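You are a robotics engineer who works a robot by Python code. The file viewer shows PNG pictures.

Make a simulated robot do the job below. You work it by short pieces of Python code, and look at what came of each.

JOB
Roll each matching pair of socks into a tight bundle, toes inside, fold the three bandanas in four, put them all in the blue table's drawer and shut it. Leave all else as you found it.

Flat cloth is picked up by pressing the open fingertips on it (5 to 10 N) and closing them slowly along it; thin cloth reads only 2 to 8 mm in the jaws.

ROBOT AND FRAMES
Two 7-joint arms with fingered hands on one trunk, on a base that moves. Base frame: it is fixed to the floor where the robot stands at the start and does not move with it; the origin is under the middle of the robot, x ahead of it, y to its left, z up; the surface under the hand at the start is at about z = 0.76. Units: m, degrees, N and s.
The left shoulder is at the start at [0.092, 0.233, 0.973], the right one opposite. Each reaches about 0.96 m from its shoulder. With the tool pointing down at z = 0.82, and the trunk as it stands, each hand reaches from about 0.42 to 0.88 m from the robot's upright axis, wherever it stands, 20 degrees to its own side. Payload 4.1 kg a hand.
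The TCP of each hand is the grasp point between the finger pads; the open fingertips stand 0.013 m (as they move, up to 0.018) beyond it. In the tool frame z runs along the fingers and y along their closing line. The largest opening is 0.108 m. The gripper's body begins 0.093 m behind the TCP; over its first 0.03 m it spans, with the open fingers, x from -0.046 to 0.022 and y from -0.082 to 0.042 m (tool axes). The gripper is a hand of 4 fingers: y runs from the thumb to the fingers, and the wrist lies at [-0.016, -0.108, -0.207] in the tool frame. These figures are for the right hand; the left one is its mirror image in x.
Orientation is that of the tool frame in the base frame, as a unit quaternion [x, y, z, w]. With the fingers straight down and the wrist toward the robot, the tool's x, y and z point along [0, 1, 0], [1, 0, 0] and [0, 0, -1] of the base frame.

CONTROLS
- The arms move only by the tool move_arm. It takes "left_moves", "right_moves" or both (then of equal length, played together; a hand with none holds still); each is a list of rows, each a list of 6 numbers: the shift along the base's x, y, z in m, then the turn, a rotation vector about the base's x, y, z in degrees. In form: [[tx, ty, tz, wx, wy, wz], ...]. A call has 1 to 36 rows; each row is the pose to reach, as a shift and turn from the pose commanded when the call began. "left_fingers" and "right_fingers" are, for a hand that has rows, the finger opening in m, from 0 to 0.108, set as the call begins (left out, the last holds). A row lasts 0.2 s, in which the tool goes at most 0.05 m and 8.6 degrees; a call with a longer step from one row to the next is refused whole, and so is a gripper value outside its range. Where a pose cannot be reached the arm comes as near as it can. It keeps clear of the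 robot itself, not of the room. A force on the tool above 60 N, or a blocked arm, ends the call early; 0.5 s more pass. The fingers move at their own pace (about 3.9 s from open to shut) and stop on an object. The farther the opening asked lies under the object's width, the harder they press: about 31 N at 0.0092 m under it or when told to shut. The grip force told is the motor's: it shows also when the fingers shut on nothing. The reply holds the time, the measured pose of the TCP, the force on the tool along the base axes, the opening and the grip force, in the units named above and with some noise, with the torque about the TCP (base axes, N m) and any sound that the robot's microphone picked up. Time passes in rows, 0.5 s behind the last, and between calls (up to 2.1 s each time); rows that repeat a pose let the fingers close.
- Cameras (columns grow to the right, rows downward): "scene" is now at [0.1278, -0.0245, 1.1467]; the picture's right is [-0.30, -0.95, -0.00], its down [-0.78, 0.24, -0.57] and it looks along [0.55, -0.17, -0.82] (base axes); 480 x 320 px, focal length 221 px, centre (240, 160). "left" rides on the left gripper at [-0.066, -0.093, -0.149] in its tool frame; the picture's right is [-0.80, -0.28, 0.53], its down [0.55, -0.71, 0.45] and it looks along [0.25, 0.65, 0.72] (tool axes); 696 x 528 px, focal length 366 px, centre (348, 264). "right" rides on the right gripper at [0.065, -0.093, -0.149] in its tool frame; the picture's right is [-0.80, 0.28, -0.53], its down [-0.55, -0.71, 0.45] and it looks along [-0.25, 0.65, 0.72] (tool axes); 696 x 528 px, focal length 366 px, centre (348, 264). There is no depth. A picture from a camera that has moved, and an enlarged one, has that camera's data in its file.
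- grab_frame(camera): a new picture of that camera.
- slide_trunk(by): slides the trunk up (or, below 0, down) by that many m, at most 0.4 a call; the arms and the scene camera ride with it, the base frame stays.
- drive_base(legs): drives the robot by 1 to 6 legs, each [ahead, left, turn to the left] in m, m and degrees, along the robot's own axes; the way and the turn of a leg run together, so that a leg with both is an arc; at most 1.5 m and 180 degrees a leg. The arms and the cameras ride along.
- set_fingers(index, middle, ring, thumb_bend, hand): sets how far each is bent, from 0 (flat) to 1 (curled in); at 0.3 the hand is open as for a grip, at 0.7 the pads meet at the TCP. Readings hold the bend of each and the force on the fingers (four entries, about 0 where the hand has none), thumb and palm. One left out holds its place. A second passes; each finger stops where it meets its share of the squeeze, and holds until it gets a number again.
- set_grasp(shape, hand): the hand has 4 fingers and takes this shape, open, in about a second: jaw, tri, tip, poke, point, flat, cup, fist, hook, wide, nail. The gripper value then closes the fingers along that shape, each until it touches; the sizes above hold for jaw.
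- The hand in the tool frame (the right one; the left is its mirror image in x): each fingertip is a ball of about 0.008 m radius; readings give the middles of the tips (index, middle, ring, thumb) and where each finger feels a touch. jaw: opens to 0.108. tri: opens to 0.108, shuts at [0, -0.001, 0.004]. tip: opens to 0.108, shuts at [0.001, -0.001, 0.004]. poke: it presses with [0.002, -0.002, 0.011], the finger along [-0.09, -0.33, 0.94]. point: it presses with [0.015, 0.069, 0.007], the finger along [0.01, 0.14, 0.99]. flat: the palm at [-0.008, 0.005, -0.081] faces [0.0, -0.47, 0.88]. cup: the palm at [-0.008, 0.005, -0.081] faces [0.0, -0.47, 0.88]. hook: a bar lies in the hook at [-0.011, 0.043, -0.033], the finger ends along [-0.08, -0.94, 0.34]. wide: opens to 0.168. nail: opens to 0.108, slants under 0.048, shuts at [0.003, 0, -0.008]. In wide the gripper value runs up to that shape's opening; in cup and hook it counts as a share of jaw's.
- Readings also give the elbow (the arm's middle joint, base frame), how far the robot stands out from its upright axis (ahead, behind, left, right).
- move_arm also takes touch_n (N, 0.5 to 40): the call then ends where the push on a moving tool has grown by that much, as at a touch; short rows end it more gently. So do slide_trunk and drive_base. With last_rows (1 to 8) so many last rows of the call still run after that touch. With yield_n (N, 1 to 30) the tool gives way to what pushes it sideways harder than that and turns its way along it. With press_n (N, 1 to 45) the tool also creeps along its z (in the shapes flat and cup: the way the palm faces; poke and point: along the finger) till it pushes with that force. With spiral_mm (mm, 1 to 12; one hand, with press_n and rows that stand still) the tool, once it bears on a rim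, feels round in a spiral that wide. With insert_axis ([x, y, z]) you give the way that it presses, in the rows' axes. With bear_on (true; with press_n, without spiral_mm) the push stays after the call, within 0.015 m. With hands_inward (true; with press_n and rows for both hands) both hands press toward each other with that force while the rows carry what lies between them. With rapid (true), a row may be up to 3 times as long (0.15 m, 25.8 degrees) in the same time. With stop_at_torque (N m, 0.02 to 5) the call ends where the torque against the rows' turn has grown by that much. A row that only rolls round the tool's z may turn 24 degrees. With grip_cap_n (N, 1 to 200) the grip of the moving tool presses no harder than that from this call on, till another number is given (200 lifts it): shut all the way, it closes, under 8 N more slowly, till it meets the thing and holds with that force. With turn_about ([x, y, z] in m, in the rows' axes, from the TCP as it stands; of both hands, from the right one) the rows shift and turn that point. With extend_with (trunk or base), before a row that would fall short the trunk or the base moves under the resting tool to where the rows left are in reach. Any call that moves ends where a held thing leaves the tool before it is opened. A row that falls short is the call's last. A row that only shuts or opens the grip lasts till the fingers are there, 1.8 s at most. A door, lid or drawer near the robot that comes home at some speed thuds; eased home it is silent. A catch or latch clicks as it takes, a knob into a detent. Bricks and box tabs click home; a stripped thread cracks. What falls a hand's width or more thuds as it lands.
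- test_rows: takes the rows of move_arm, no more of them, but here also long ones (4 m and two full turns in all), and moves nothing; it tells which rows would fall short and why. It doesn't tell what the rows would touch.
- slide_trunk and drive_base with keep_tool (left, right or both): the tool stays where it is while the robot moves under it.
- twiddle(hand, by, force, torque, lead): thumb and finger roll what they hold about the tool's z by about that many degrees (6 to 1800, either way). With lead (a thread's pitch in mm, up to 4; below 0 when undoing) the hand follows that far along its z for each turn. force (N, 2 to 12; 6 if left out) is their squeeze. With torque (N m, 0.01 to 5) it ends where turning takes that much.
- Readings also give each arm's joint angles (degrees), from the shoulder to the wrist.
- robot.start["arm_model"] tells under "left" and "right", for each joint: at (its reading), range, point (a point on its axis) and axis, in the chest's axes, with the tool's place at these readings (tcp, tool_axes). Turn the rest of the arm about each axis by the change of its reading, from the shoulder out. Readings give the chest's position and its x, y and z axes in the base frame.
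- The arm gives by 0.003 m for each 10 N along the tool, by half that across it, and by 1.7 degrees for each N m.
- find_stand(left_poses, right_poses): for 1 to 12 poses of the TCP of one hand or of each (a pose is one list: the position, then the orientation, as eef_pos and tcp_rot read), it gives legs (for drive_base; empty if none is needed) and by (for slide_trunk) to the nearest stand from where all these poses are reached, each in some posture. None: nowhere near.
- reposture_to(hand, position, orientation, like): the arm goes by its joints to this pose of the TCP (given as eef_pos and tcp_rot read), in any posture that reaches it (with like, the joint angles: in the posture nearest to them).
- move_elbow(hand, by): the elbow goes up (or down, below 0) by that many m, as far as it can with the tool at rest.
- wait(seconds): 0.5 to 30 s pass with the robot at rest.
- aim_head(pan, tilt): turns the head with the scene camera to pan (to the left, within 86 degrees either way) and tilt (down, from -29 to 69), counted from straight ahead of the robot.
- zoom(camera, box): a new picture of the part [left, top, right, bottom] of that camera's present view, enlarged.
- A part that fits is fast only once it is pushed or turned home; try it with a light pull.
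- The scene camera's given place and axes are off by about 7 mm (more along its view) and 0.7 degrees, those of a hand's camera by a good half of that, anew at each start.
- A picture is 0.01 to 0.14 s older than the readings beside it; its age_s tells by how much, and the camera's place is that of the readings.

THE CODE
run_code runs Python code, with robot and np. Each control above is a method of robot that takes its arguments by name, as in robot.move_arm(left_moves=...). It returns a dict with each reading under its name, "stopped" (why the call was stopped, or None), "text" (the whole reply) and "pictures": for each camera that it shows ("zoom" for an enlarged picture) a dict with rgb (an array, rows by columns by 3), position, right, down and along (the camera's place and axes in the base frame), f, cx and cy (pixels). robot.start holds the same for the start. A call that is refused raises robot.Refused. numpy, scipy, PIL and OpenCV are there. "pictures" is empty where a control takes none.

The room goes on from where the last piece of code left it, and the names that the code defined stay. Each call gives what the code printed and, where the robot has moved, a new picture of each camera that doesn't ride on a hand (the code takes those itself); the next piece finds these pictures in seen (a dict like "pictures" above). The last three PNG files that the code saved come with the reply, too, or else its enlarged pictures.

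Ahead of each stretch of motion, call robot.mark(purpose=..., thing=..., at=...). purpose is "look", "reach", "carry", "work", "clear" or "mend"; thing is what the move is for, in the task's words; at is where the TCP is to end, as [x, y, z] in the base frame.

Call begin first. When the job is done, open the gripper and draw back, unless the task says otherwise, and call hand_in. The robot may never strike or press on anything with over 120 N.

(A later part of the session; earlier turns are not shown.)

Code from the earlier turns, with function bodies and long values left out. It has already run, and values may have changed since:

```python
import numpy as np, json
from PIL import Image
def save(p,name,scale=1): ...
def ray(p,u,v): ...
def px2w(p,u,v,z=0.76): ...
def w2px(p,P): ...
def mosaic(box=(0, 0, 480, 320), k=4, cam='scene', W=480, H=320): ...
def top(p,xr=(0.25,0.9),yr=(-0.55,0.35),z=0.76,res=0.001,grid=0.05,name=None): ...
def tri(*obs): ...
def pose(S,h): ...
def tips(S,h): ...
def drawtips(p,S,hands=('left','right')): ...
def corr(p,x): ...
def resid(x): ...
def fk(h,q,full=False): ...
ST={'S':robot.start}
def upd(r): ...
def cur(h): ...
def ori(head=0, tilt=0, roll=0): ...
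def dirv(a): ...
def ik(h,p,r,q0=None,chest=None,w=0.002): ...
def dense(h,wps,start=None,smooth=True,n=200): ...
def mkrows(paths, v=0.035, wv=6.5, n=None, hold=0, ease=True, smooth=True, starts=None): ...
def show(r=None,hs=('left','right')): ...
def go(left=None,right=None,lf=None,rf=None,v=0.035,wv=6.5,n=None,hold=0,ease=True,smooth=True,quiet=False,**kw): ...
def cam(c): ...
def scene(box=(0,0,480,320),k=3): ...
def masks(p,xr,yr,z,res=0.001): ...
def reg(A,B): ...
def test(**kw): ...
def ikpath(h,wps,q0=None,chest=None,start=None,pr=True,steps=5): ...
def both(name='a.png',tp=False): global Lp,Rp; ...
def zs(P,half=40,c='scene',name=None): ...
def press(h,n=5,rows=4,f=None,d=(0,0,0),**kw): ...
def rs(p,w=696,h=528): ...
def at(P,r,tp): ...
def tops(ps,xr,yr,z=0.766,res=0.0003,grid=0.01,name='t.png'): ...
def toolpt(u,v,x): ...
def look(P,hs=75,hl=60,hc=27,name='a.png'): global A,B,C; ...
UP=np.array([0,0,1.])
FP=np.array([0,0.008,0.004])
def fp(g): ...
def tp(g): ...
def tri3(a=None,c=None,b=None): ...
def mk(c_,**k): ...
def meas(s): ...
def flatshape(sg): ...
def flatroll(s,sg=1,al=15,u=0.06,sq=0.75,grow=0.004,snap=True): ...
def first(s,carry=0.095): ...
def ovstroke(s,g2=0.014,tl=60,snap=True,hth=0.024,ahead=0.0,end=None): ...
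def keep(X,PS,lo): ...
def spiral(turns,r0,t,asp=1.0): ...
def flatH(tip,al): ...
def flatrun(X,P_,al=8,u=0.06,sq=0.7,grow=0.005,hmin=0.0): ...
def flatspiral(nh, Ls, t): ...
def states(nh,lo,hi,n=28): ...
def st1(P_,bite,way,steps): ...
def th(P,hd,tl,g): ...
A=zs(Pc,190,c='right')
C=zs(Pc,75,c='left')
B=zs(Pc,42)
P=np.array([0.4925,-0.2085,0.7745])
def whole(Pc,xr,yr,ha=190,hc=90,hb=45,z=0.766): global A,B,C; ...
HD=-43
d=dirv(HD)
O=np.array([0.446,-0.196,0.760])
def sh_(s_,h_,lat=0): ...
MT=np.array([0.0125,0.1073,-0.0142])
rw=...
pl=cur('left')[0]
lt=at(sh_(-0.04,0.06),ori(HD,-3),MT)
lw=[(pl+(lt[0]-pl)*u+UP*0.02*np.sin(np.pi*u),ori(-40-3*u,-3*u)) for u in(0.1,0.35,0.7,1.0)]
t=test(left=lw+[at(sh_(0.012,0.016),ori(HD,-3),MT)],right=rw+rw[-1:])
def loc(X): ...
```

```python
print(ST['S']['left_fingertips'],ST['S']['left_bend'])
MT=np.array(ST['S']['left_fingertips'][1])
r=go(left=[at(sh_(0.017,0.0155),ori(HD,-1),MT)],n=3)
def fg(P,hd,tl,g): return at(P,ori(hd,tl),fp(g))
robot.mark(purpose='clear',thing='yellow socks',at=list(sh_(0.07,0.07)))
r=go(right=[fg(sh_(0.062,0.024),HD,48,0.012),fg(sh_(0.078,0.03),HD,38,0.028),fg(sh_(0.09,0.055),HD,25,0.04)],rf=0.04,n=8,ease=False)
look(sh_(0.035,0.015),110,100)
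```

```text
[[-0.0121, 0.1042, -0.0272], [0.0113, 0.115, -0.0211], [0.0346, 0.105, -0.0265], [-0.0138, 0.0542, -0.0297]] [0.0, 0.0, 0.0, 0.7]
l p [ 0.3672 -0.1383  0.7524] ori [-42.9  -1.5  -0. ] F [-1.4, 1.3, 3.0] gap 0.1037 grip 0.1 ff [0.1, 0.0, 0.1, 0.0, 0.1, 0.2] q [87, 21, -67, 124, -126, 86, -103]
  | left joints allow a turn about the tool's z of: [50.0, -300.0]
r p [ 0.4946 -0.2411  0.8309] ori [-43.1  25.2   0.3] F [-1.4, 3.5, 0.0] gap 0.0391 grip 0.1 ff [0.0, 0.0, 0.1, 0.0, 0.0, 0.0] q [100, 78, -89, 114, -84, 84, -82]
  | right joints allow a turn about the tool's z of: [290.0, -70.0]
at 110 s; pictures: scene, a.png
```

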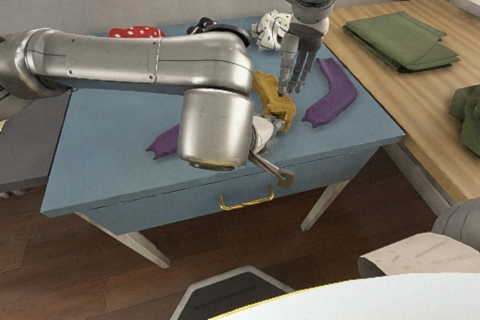

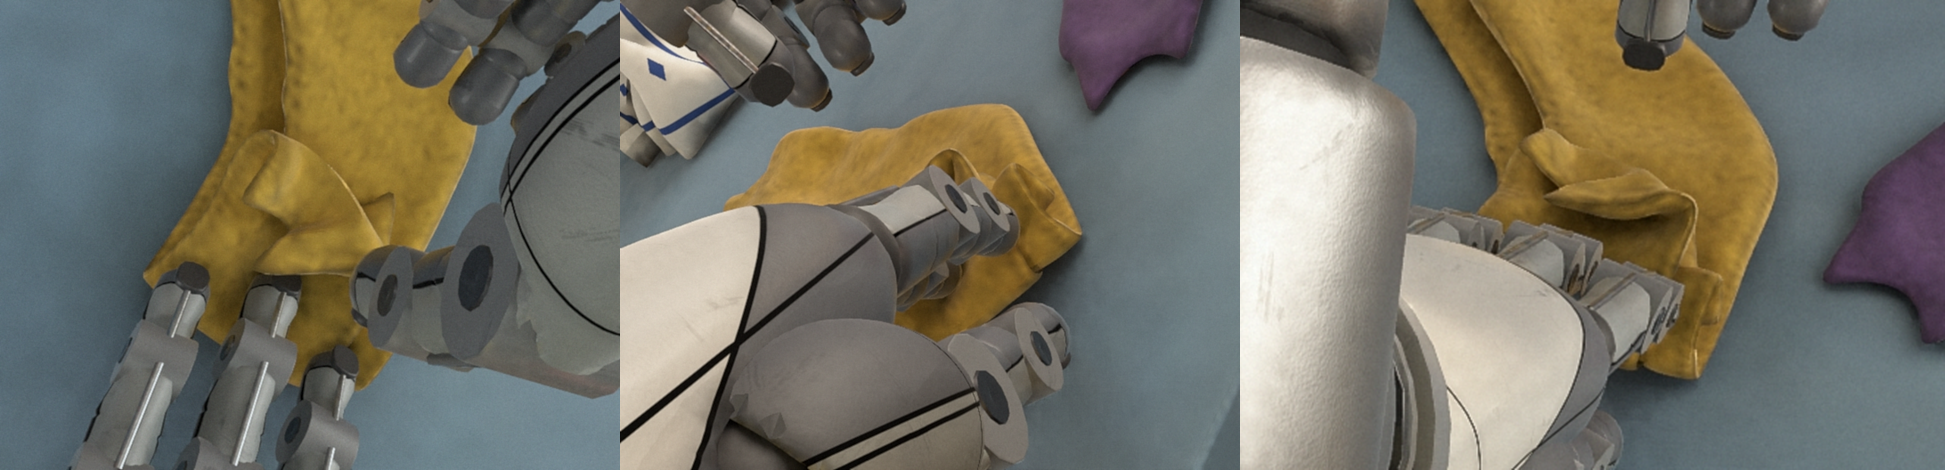

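```python
robot.mark(purpose='work',thing='yellow socks, roll',at=list(cur('left')[0]))
r=press('left',10,5); print([loc(t) for t in tips(ST['S'],'left')])
robot.mark(purpose='clear',thing='yellow socks',at=list(at(sh_(-0.13,0.085,0.06),ori(HD,-1),MT)[0]))
r=go(left=[at(sh_(0.015,0.035),ori(HD,-1),MT),at(sh_(-0.04,0.07,0.015),ori(HD,-1),MT),at(sh_(-0.13,0.09,0.10),ori(HD,0),MT)],v=0.03)
look(sh_(0.03,0.01),110,65)
tops([A,C,B],(0.40,0.56),(-0.29,-0.14),z=0.768,res=0.00024,grid=0.02)
```

```text
l p [ 0.365  -0.1364  0.7477] ori [-43.  -2.   0.] F [1.0, 0.1, 5.7] gap 0.1037 grip 0.0 ff [0.1, 0.0, 0.1, 0.0, 0.0, 0.0] q [86, 21, -68, 125, -128, 86, -103]
  | left joints allow a turn about the tool's z of: [50.0, -140.0]
[array([ 0.0033,  0.0185, -0.0237]), array([ 0.0148,  0.0143, -0.001 ]), array([0.0041, 0.0179, 0.023 ]), array([-0.0467,  0.0193, -0.0254])]
l p [0.3275 0.0198 0.8269] ori [-43.    1.2   0.1] F [-0.5, -0.6, 0.3] gap 0.1037 grip 0.2 ff [0.1, 0.1, 0.0, 0.1, 0.1, 0.2] q [68, 27, -32, 144, -110, 115, -116]
  | left hand out of reach, approached as far as the arm can: row 10 (row 10: joint 4, 6 at its end (1 is at the shoulder); short by 0.017 m and 0.0 degrees) | left joints allow a turn about the tool's z of: [40.0, 0.0]
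at 114 s; pictures: scene, a.png, t.png
```

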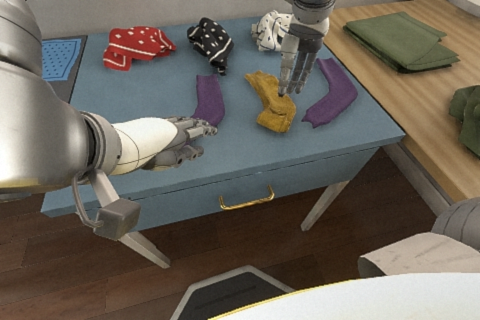

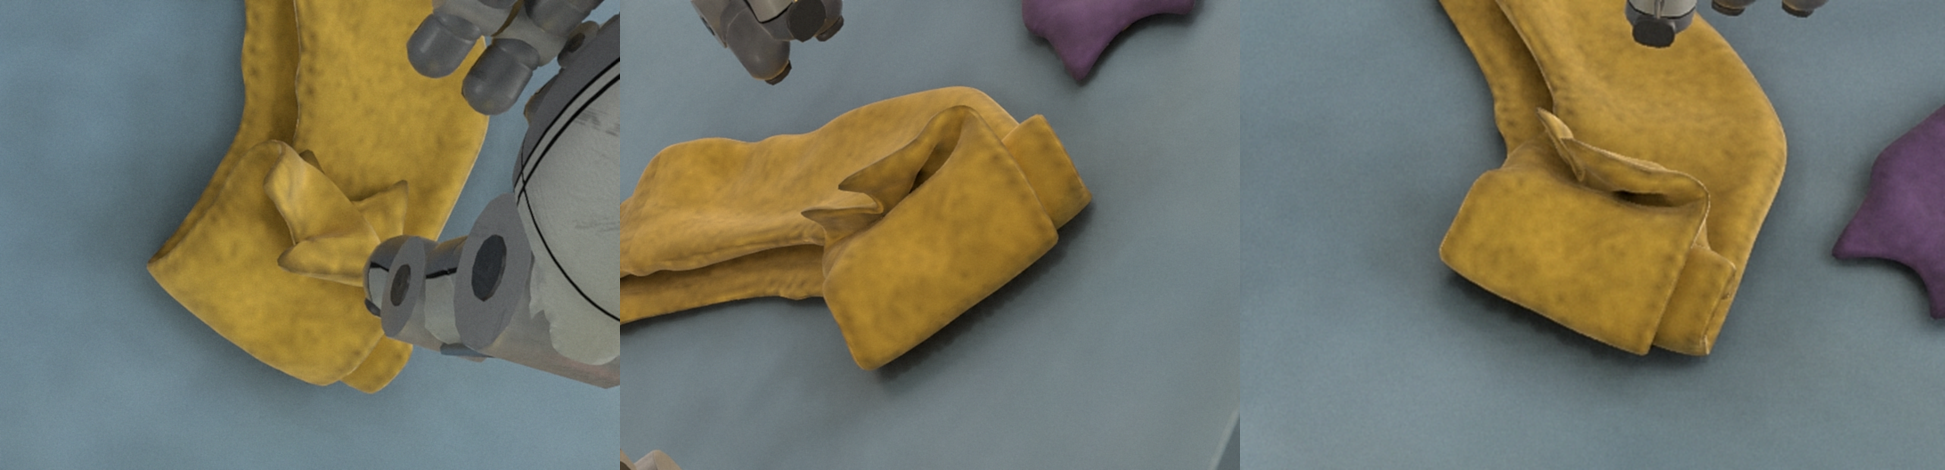

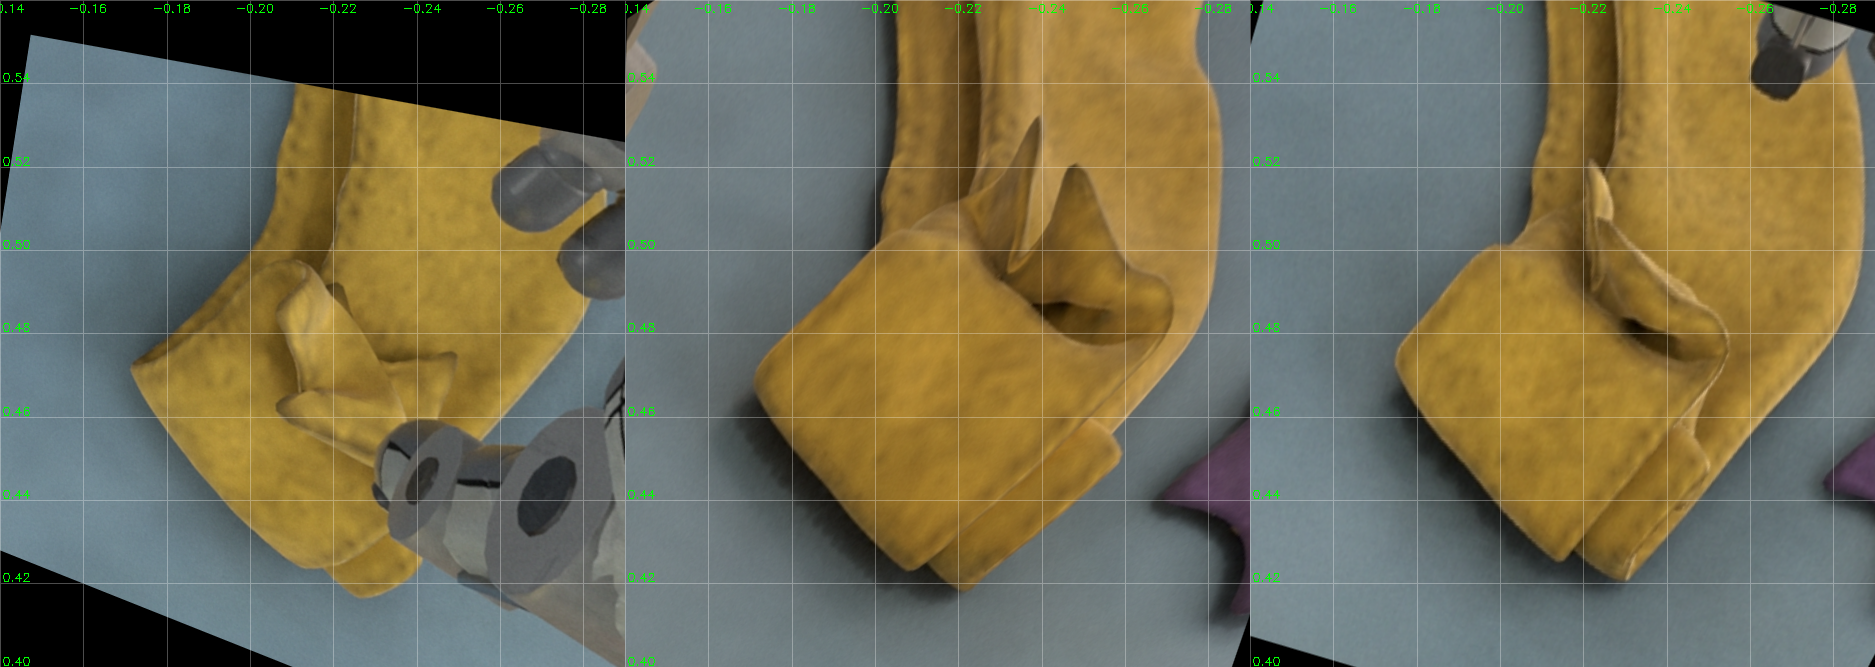

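```python
HD=-45; d=dirv(HD); O=np.array([0.4465,-0.198,0.760])
def tpr(g): return np.array([-0.002,-0.008-g/2,0.003])
def th(P,hd,tl,g): return at(P,ori(hd,tl),tpr(g))
robot.mark(purpose='reach',thing='yellow socks, roll',at=list(sh_(0.01,0.016)))
r=go(right=[th(sh_(-0.008,0.07,0.002),HD,0,0.028),th(sh_(-0.015,0.035,0.002),HD,-8,0.028),th(sh_(-0.013,0.0095,0.002),HD,-8,0.028)],rf=0.028,v=0.025)
r=press('right',6,3); print([loc(t) for t in tips(ST['S'],'right')])
look(sh_(0.015,0.01),100,60,name='b.png')
robot.mark(purpose='work',thing='yellow socks, roll',at=list(sh_(0.02,0.016)))
r=press('right',5,8,f=0.0,grip_cap_n=15,d=d*0.011); print([loc(t) for t in tips(ST['S'],'right')])
look(sh_(0.025,0.015),100,60)
```

```text
r p [ 0.4556 -0.2001  0.7783] ori [-45.1  -8.2  -0.4] F [-0.7, 2.3, 8.5] gap 0.0266 grip 0.2 ff [0.0, 0.0, 0.1, 0.0, 0.0, 0.0] q [110, 53, -101, 134, -107, 100, -35]
  | right joints allow a turn about the tool's z of: [250.0, -90.0]
r p [ 0.4555 -0.1998  0.7787] ori [-45.1  -8.1  -0.5] F [-0.8, 1.6, 6.9] gap 0.0274 grip 0.1 ff [0.0, 0.0, 0.0, 0.0, 0.0, 0.0] q [110, 53, -101, 134, -106, 100, -35]
  | right joints allow a turn about the tool's z of: [250.0, -90.0]
[array([0.0307, 0.018 , 0.0141]), array([ 0.029 ,  0.0182, -0.0053]), array([ 0.0296,  0.0224, -0.0224]), array([-0.0134,  0.0135,  0.0037])]
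r p [ 0.4628 -0.207   0.7821] ori [-45.2  -7.9  -0.4] F [-2.0, 2.5, 4.8] gap 0.0 grip 15.3 ff [0.0, 0.1, 0.0, 0.1, 0.0, 0.0] q [110, 56, -101, 133, -107, 99, -37]
  | right joints allow a turn about the tool's z of: [250.0, -90.0]
[array([0.0246, 0.0182, 0.0157]), array([ 0.0262,  0.018 , -0.0047]), array([ 0.0192,  0.0226, -0.0215]), array([0.008 , 0.016 , 0.0064])]
at 120 s; pictures: scene, b.png, a.png
```

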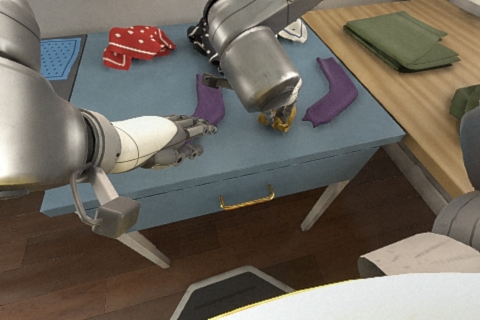

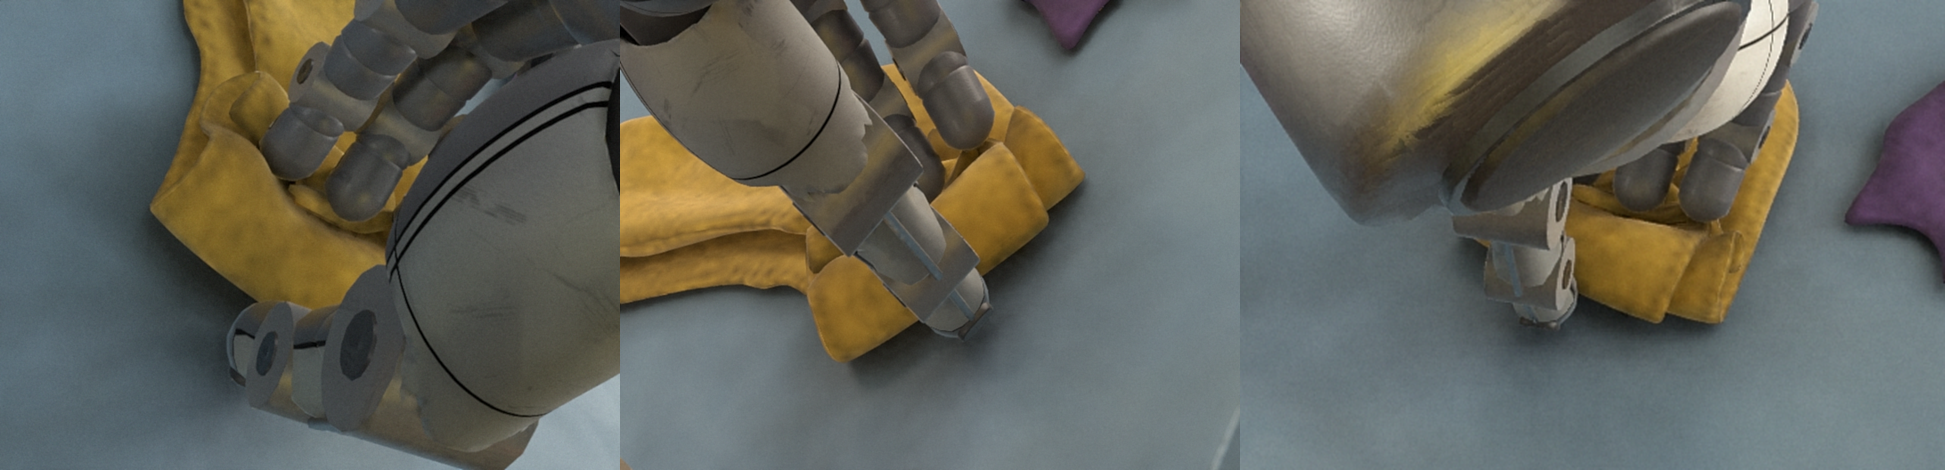

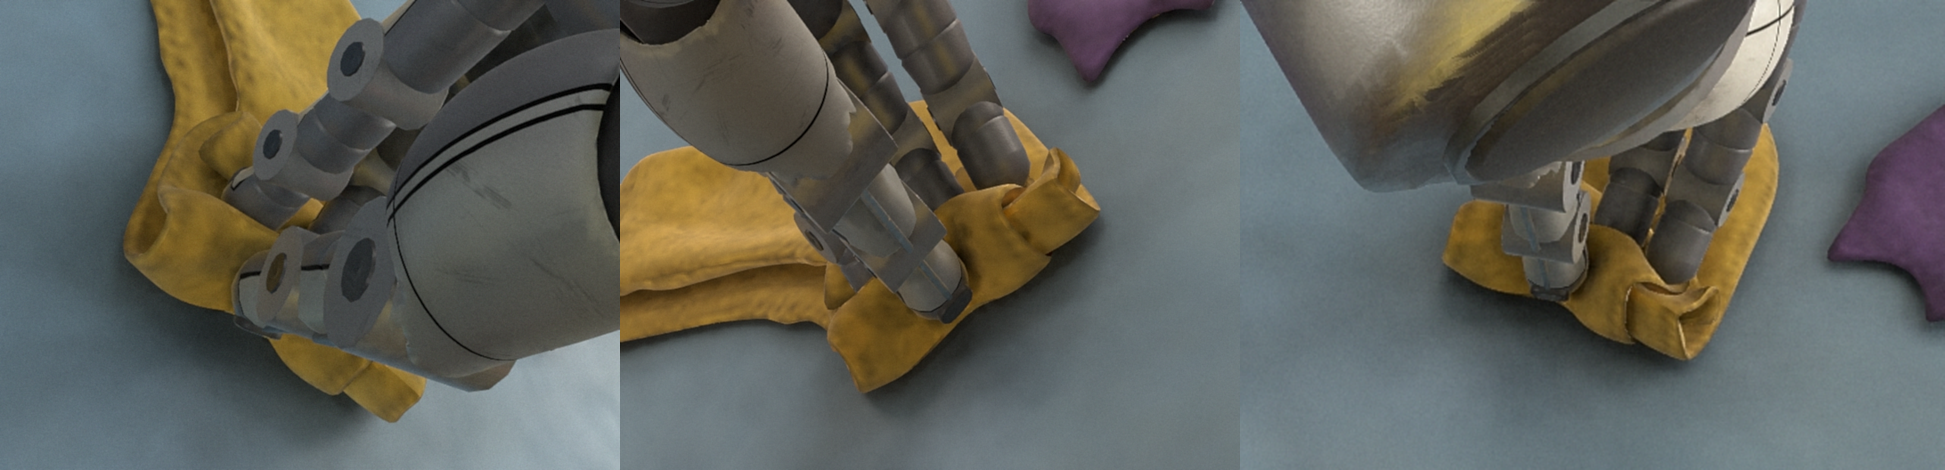

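```python
r=go(right=[at(sh_(0.028,0.032,0.003),ori(-42,3),FP),at(sh_(0.045,0.052,0.007),ori(-32,22),FP)],v=0.02)
look(sh_(0.04,0.025),110,65)
```

```text
r p [ 0.4781 -0.2225  0.8174] ori [-31.8  22.1  -0.1] F [-0.8, 3.4, -0.8] gap 0.0 grip 14.8 ff [0.1, 0.0, 0.0, 0.0, 0.1, 0.1] q [105, 77, -95, 118, -86, 79, -87]
  | right joints allow a turn about the tool's z of: [300.0, -60.0]
at 121 s; pictures: scene, a.png
```

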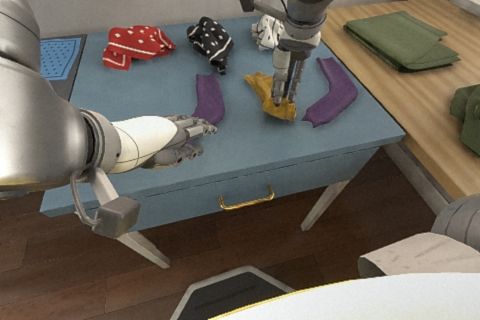

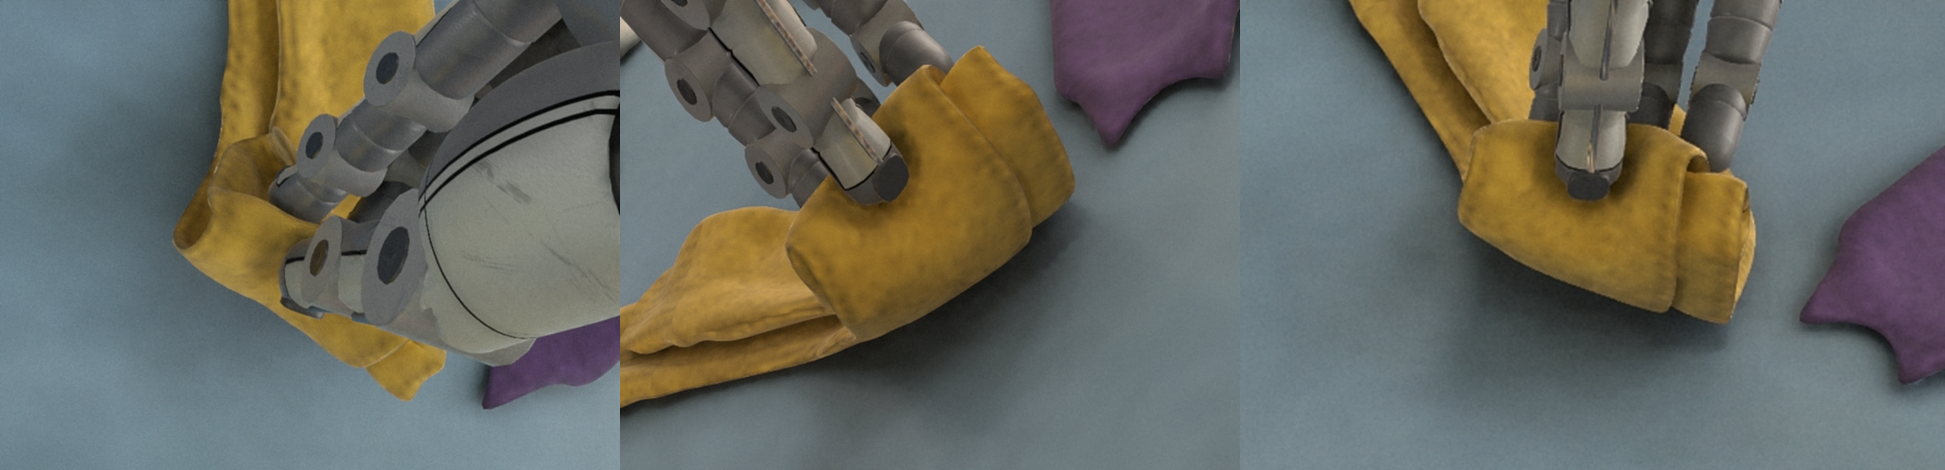

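```python
HD=-27; d=dirv(HD); O=np.array([0.472,-0.225,0.760])
robot.mark(purpose='work',thing='yellow socks, roll',at=list(sh_(0.035,0.035)))
lw=[at(sh_(-0.10,0.085,0.05),ori(-36,0),MT),at(sh_(-0.05,0.065,0.005),ori(-32,0),MT)]
rw=[at(sh_(0.028,0.044,0.0),ori(-28,38),FP),at(sh_(0.040,0.029,0.0),ori(-25,52),FP)]
r=go(left=lw,right=rw,v=0.03)
look(sh_(0.02,0.015),110,100)
```

```text
l p [ 0.326  -0.147   0.8031] ori [-32.4   0.2  -0.1] F [-1.1, 1.5, 0.8] gap 0.1037 grip 0.0 ff [0.0, 0.0, 0.1, 0.0, 0.0, 0.1] q [96, 14, -63, 124, -118, 98, -87]
r p [ 0.5062 -0.2427  0.7983] ori [-25.2  52.    0.2] F [-0.2, 4.3, -1.5] gap 0.0 grip 15.1 ff [0.1, 0.0, 0.0, 0.2, 0.1, 0.1] q [92, 72, -95, 93, -62, 83, -121]
  | left joints allow a turn about the tool's z of: [60.0, -350.0] | right joints allow a turn about the tool's z of: [90.0, -50.0]
at 124 s; pictures: scene, a.png
```

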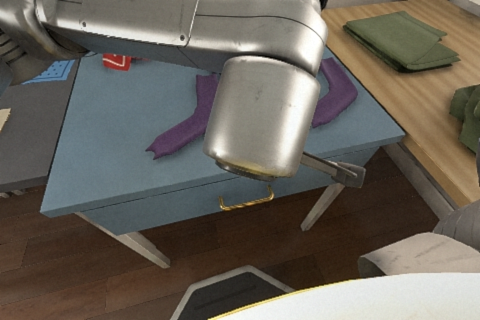

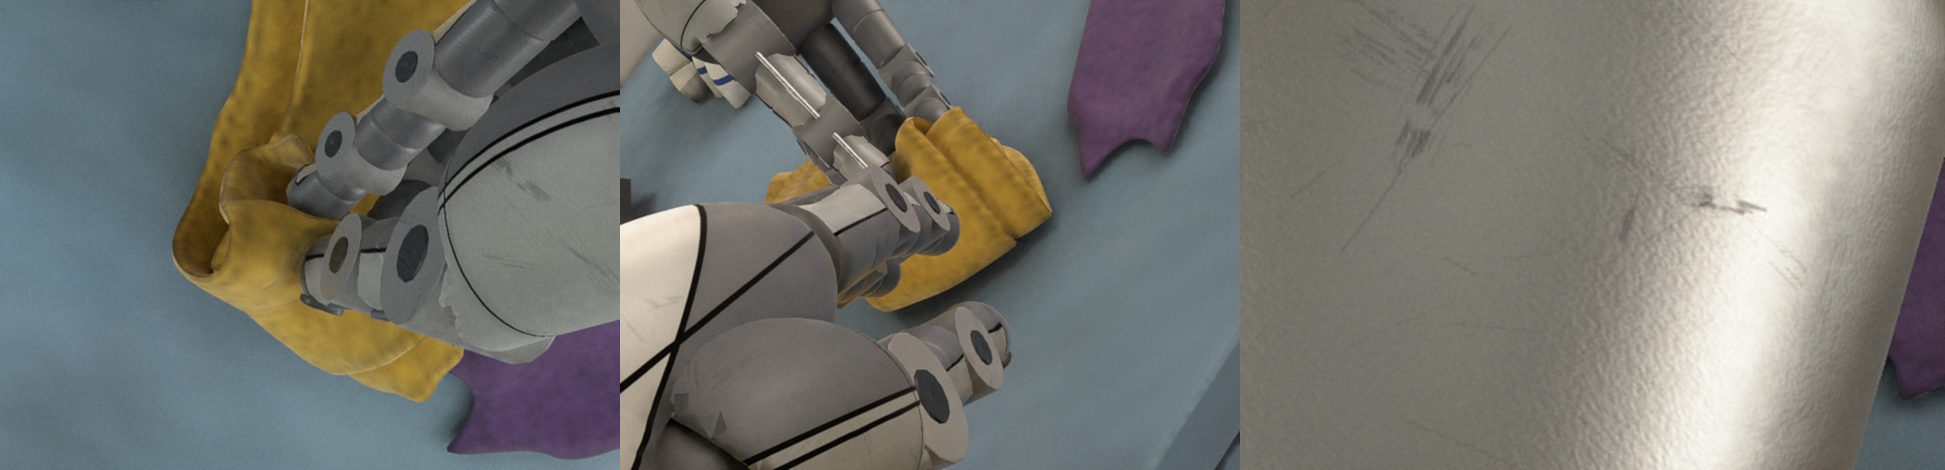

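```python
for n_,X in (('L',tri3((176,255),(876,305),None)),('R',tri3((420,402),(1050,213),None))): print(n_,X,loc(X[0]))
print([loc(t) for t in tips(ST['S'],'right')])
q=zs(sh_(0.03,0.02,0.02),60,c='right'); save(q,'b.png',1.6)
```

```text
L (array([ 0.483 , -0.1995,  0.7818]), [0.0006, 0.0006]) [-0.0018  0.0218  0.0277]
R (array([ 0.4431, -0.2659,  0.773 ]), [0.0101, 0.0101]) [-0.0072  0.013  -0.0496]
[array([0.0382, 0.0306, 0.0104]), array([ 0.0394,  0.029 , -0.01  ]), array([ 0.0402,  0.0372, -0.0269]), array([0.0289, 0.0418, 0.0003])]
at 124 s; pictures: b.png
```

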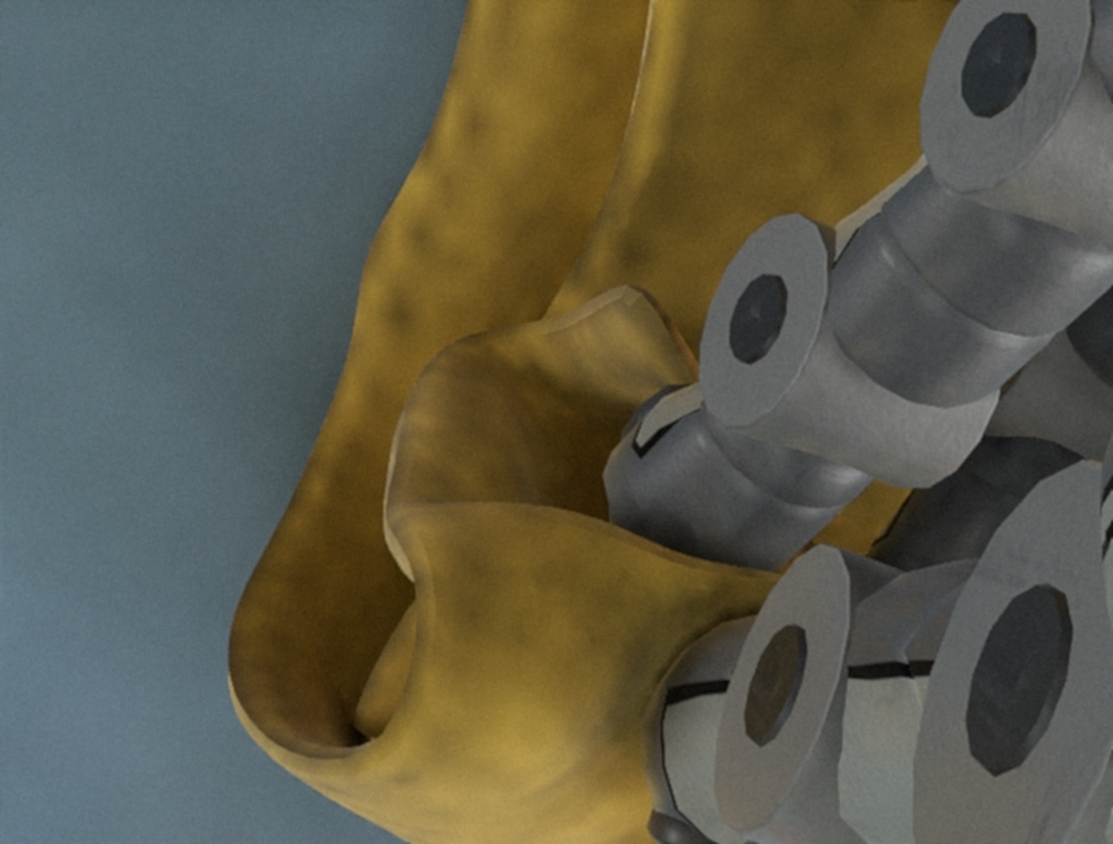

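```python
robot.mark(purpose='work',thing='yellow socks, roll',at=list(at(sh_(0.012,0.018,-0.008),ori(HD,-1),MT)[0]))
r=go(left=[at(sh_(-0.005,0.052,-0.006),ori(-29,-1),MT),at(sh_(0.008,0.036,-0.008),ori(-28,-1),MT),at(sh_(0.012,0.018,-0.008),ori(-28,-1),MT)],v=0.02)
robot.mark(purpose='clear',thing='yellow socks',at=list(sh_(0.06,0.08)))
r=go(right=[fg(sh_(0.053,0.032),-25,50,0.012),fg(sh_(0.07,0.038),-22,40,0.028),fg(sh_(0.082,0.062),-18,25,0.04)],rf=0.04,n=8,ease=False)
look(sh_(0.03,0.015),110,100,name='b.png')
robot.mark(purpose='work',thing='yellow socks, roll',at=list(cur('left')[0]))
r=press('left',10,4); print([loc(t) for t in tips(ST['S'],'left')])
robot.mark(purpose='clear',thing='yellow socks',at=list(at(sh_(-0.09,0.09,0.12),ori(-35,0),MT)[0]))
r=go(left=[at(sh_(0.010,0.04,-0.008),ori(-28,-1),MT),at(sh_(-0.03,0.075,0.02),ori(-30,-1),MT),at(sh_(-0.07,0.09,0.13),ori(-36,0),MT)],v=0.03)
look(sh_(0.025,0.01),110,65)
tops([A,C,B],(0.43,0.59),(-0.32,-0.17),z=0.77,res=0.00024,grid=0.02)
```

```text
l p [ 0.3726 -0.1939  0.7569] ori [-27.9  -1.8  -0.1] F [-2.3, 1.5, 5.1] gap 0.1037 grip 0.1 ff [0.0, 0.0, 0.1, 0.1, 0.1, 0.0] q [97, 11, -72, 114, -124, 91, -86]
  | left joints allow a turn about the tool's z of: [60.0, -70.0]
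r p [ 0.522  -0.2546  0.8373] ori [-17.7  25.3   0.3] F [-1.1, 3.3, -1.2] gap 0.0407 grip 0.1 ff [0.0, 0.0, 0.0, 0.0, 0.0, 0.1] q [102, 78, -94, 107, -81, 77, -114]
  | right joints allow a turn about the tool's z of: [310.0, -40.0]
l p [ 0.3694 -0.1916  0.7485] ori [-27.9  -1.5  -0.1] F [0.8, 1.2, 2.1] gap 0.1037 grip 0.1 ff [0.0, 0.0, 0.0, 0.0, 0.0, 0.0] q [96, 10, -73, 114, -125, 91, -85]
  | left joints allow a turn about the tool's z of: [60.0, -70.0]
[array([-0.0033,  0.0185, -0.0305]), array([ 0.0084,  0.0138, -0.0064]), array([-0.0018,  0.0177,  0.0162]), array([-0.0534,  0.0197, -0.0314])]
l p [ 0.369  -0.0185  0.8289] ori [-35.9   0.4  -0.2] F [-1.5, -1.1, 0.6] gap 0.1037 grip 0.2 ff [0.1, 0.0, 0.0, 0.0, 0.0, 0.1] q [93, 41, -60, 136, -109, 86, -100]
  | left joints allow a turn about the tool's z of: [50.0, -340.0]
at 131 s; pictures: scene, b.png, a.png, t.png
```

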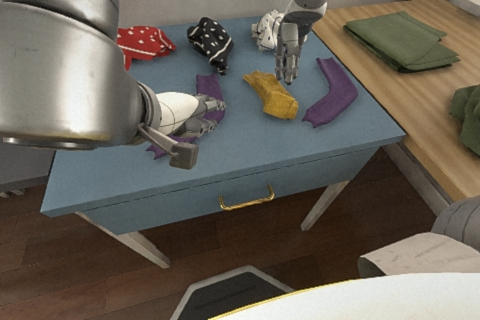

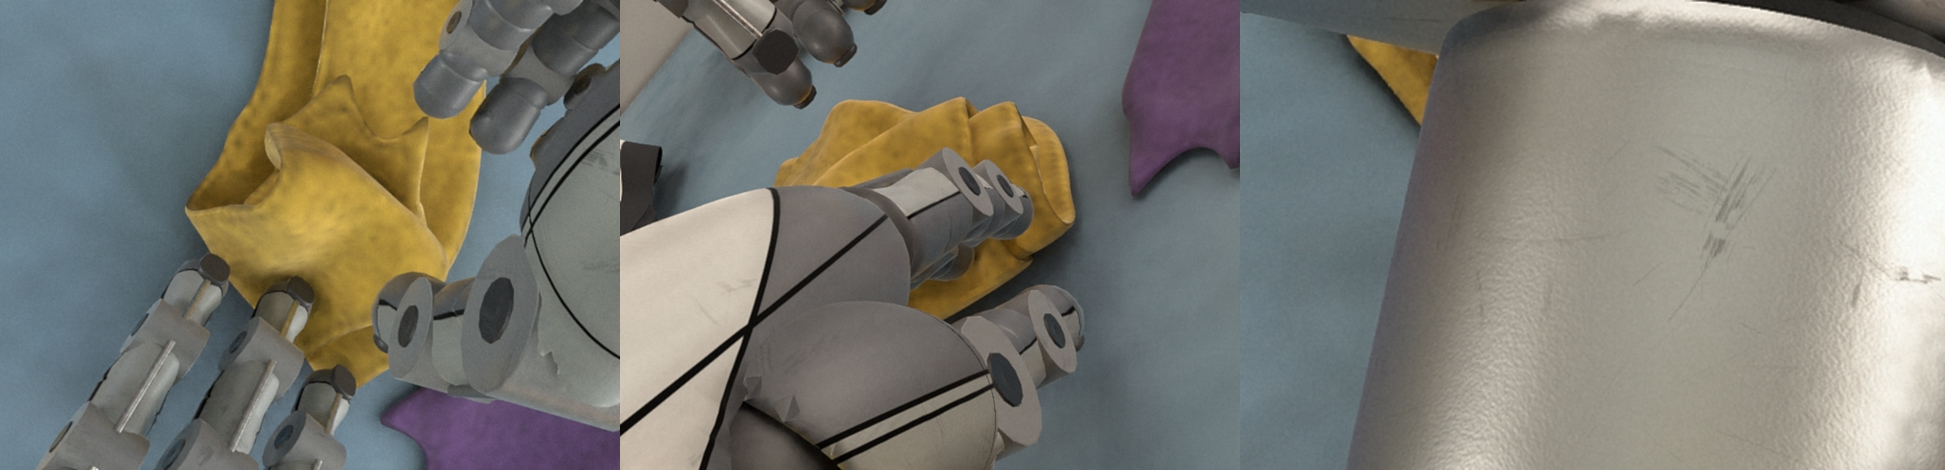

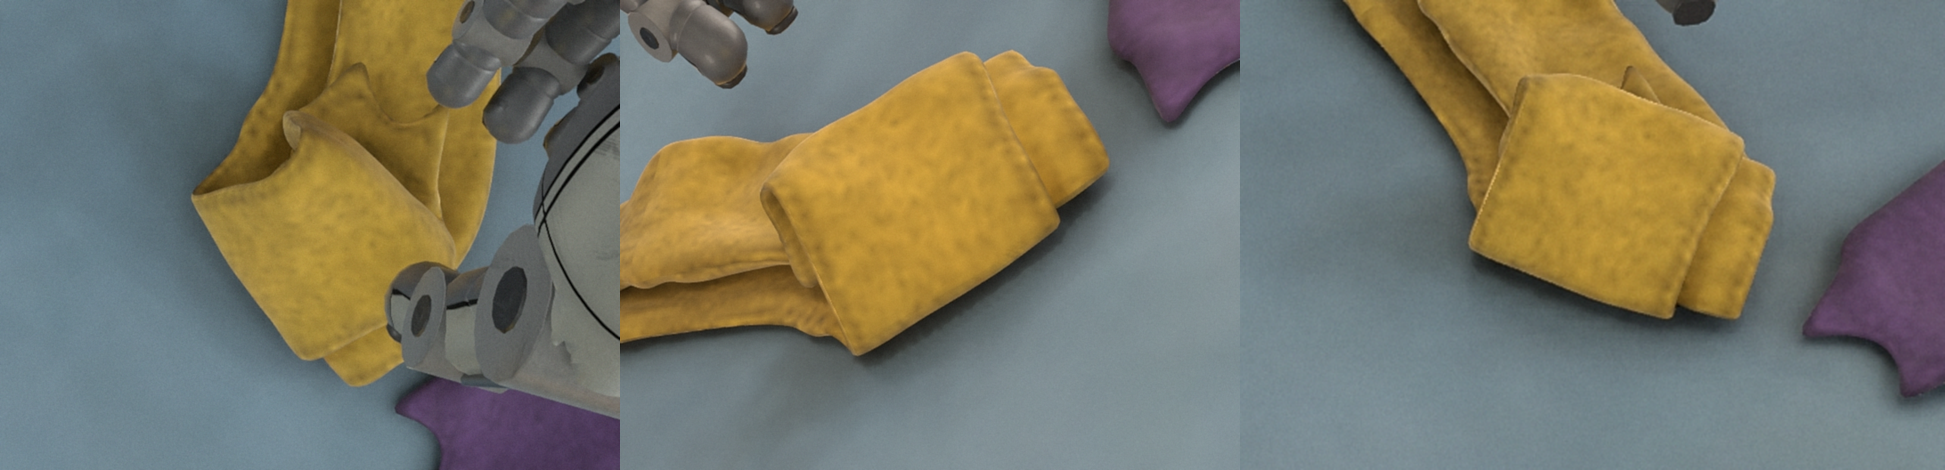

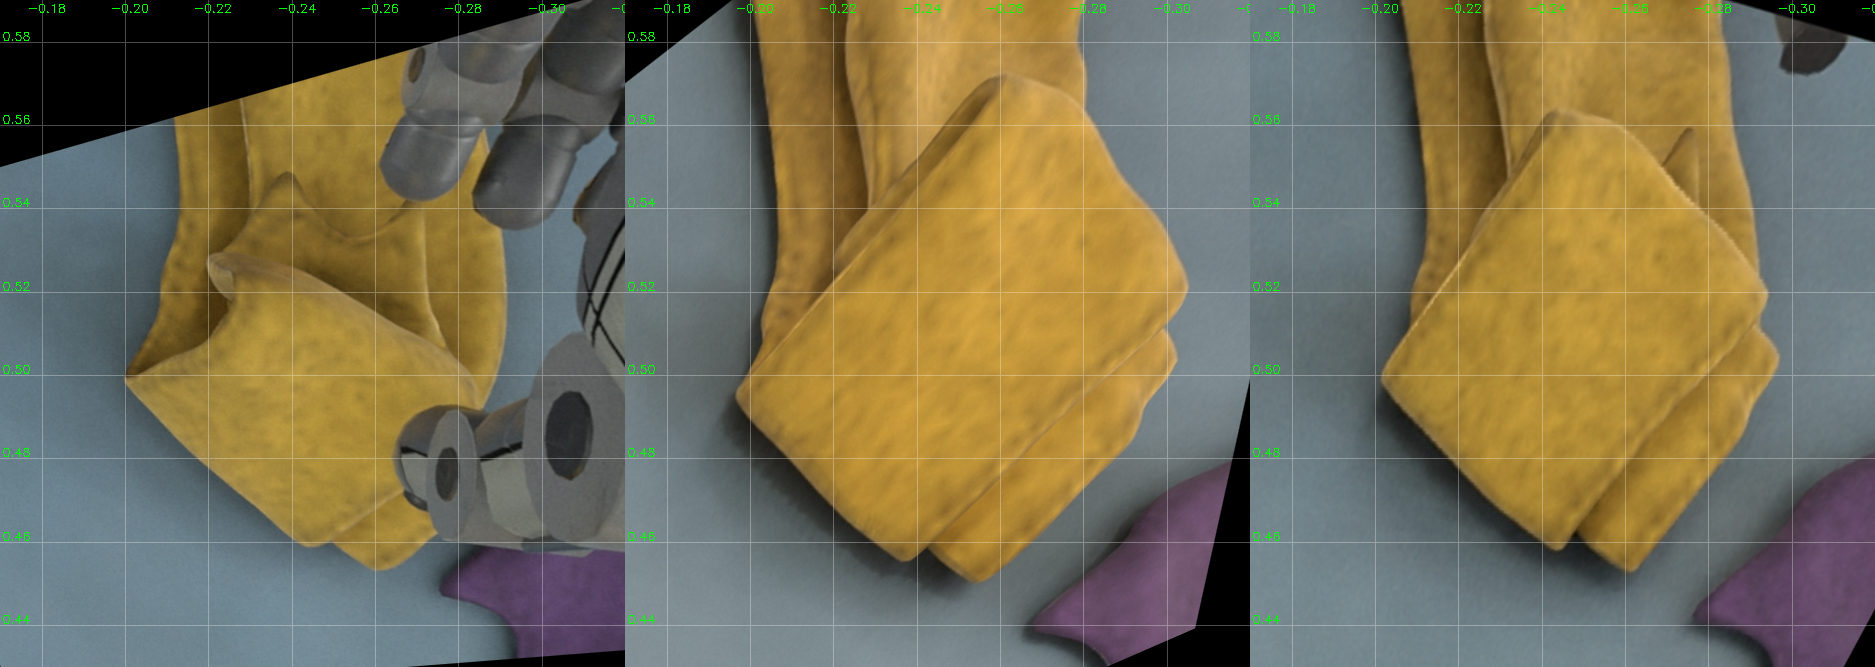

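```python
for n_,X in (('tipR',tri3((447,108),None,(1630,67))),('tipL?',tri3((360,63),None,(1630,67))),('crestL',tri3((287,113),(763,187),(1521,77))),('crestR',tri3((455,245),(970,53),(1743,143))),('rearL',tri3((192,192),(857,353),(1470,246))),('rearR',tri3((308,359),(1059,226),(1672,318))),('rearRtop',tri3((357,386),(1108,165),(1737,318)))): print(n_,X,loc(X[0]))
q=zs(sh_(0.06,0.015,0.0),75,c='right'); save(q,'b.png',1.6)
```

```text
tipR (array([ 0.5404, -0.2646,  0.7863]), [0.0001, 0.0001]) [ 0.0789  0.0263 -0.0042]
tipL? (array([ 0.5413, -0.2483,  0.7882]), [0.0147, 0.0147]) [0.0723 0.0282 0.0107]
crestL (array([ 0.5255, -0.2202,  0.8024]), [0.0051, 0.0031, 0.0026]) [0.0455 0.0424 0.0286]
crestR (array([ 0.4996, -0.2799,  0.7864]), [0.0032, 0.0021, 0.0016]) [ 0.0495  0.0264 -0.0364]
rearL (array([ 0.4999, -0.2006,  0.768 ]), [0.0009, 0.0014, 0.0019]) [0.0138 0.008  0.0344]
rearR (array([ 0.4596, -0.2447,  0.7664]), [0.0016, 0.0029, 0.0018]) [-0.0021  0.0064 -0.0232]
rearRtop (array([ 0.4538, -0.2616,  0.7676]), [0.0013, 0.0023, 0.0014]) [ 0.0004  0.0076 -0.0409]
at 131 s; pictures: b.png
```

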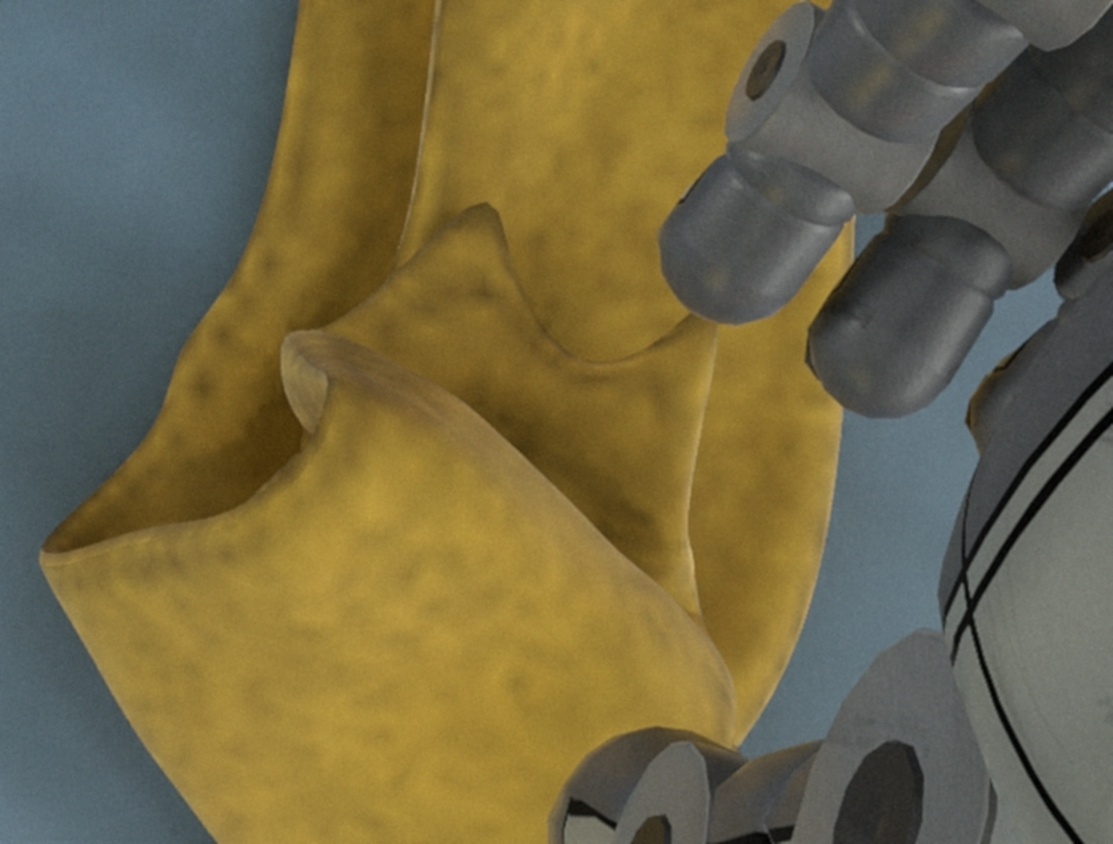

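```python
robot.mark(purpose='work',thing='yellow socks, toes inside',at=list(fg(sh_(0.038,0.019,0.003),-20,52,0.06)[0]))
lw=[at(sh_(-0.04,0.075,0.04),ori(-32,-1),MT),at(sh_(0.008,0.05,-0.003),ori(-30,-1),MT),at(sh_(0.017,0.023,-0.004),ori(-30,-1),MT)]
rw=[fg(sh_(0.098,0.055,0.01),-16,36,0.05),fg(sh_(0.104,0.035,0.014),-14,48,0.06),fg(sh_(0.098,0.0205,0.014),-14,52,0.06)]
r=go(left=lw,right=rw,rf=0.06,v=0.03)
look(sh_(0.05,0.015),120,100,name='b.png')
r=go(right=[fg(sh_(0.068,0.0195,0.008),-17,52,0.06),fg(sh_(0.039,0.0195,0.002),-22,52,0.06)],v=0.011)
look(sh_(0.035,0.015),100,100)
```

```text
l p [ 0.3804 -0.1895  0.7591] ori [-30.3  -1.3   0.4] F [-0.9, 1.2, 2.6] gap 0.1037 grip 0.1 ff [0.0, 0.0, 0.0, 0.0, 0.1, 0.0] q [96, 12, -72, 113, -124, 89, -90]
r p [ 0.5458 -0.2522  0.8126] ori [-13.9  51.8  -0.1] F [-0.2, 5.5, -0.6] gap 0.0584 grip 0.0 ff [0.1, 0.0, 0.0, 0.1, 0.0, 0.1] q [94, 66, -96, 82, -62, 89, -137]
  | left joints allow a turn about the tool's z of: [60.0, -70.0] | right joints allow a turn about the tool's z of: [80.0, -40.0]
r p [ 0.4897 -0.2334  0.8125] ori [-22.   51.6  -0.2] F [3.6, 1.7, -0.7] gap 0.0601 grip 0.1 ff [0.0, 0.0, 0.0, 0.0, 0.0, 0.1] q [94, 73, -95, 96, -62, 84, -121]
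  | right joints allow a turn about the tool's z of: [90.0, -50.0]
at 135 s; pictures: scene, b.png, a.png
```

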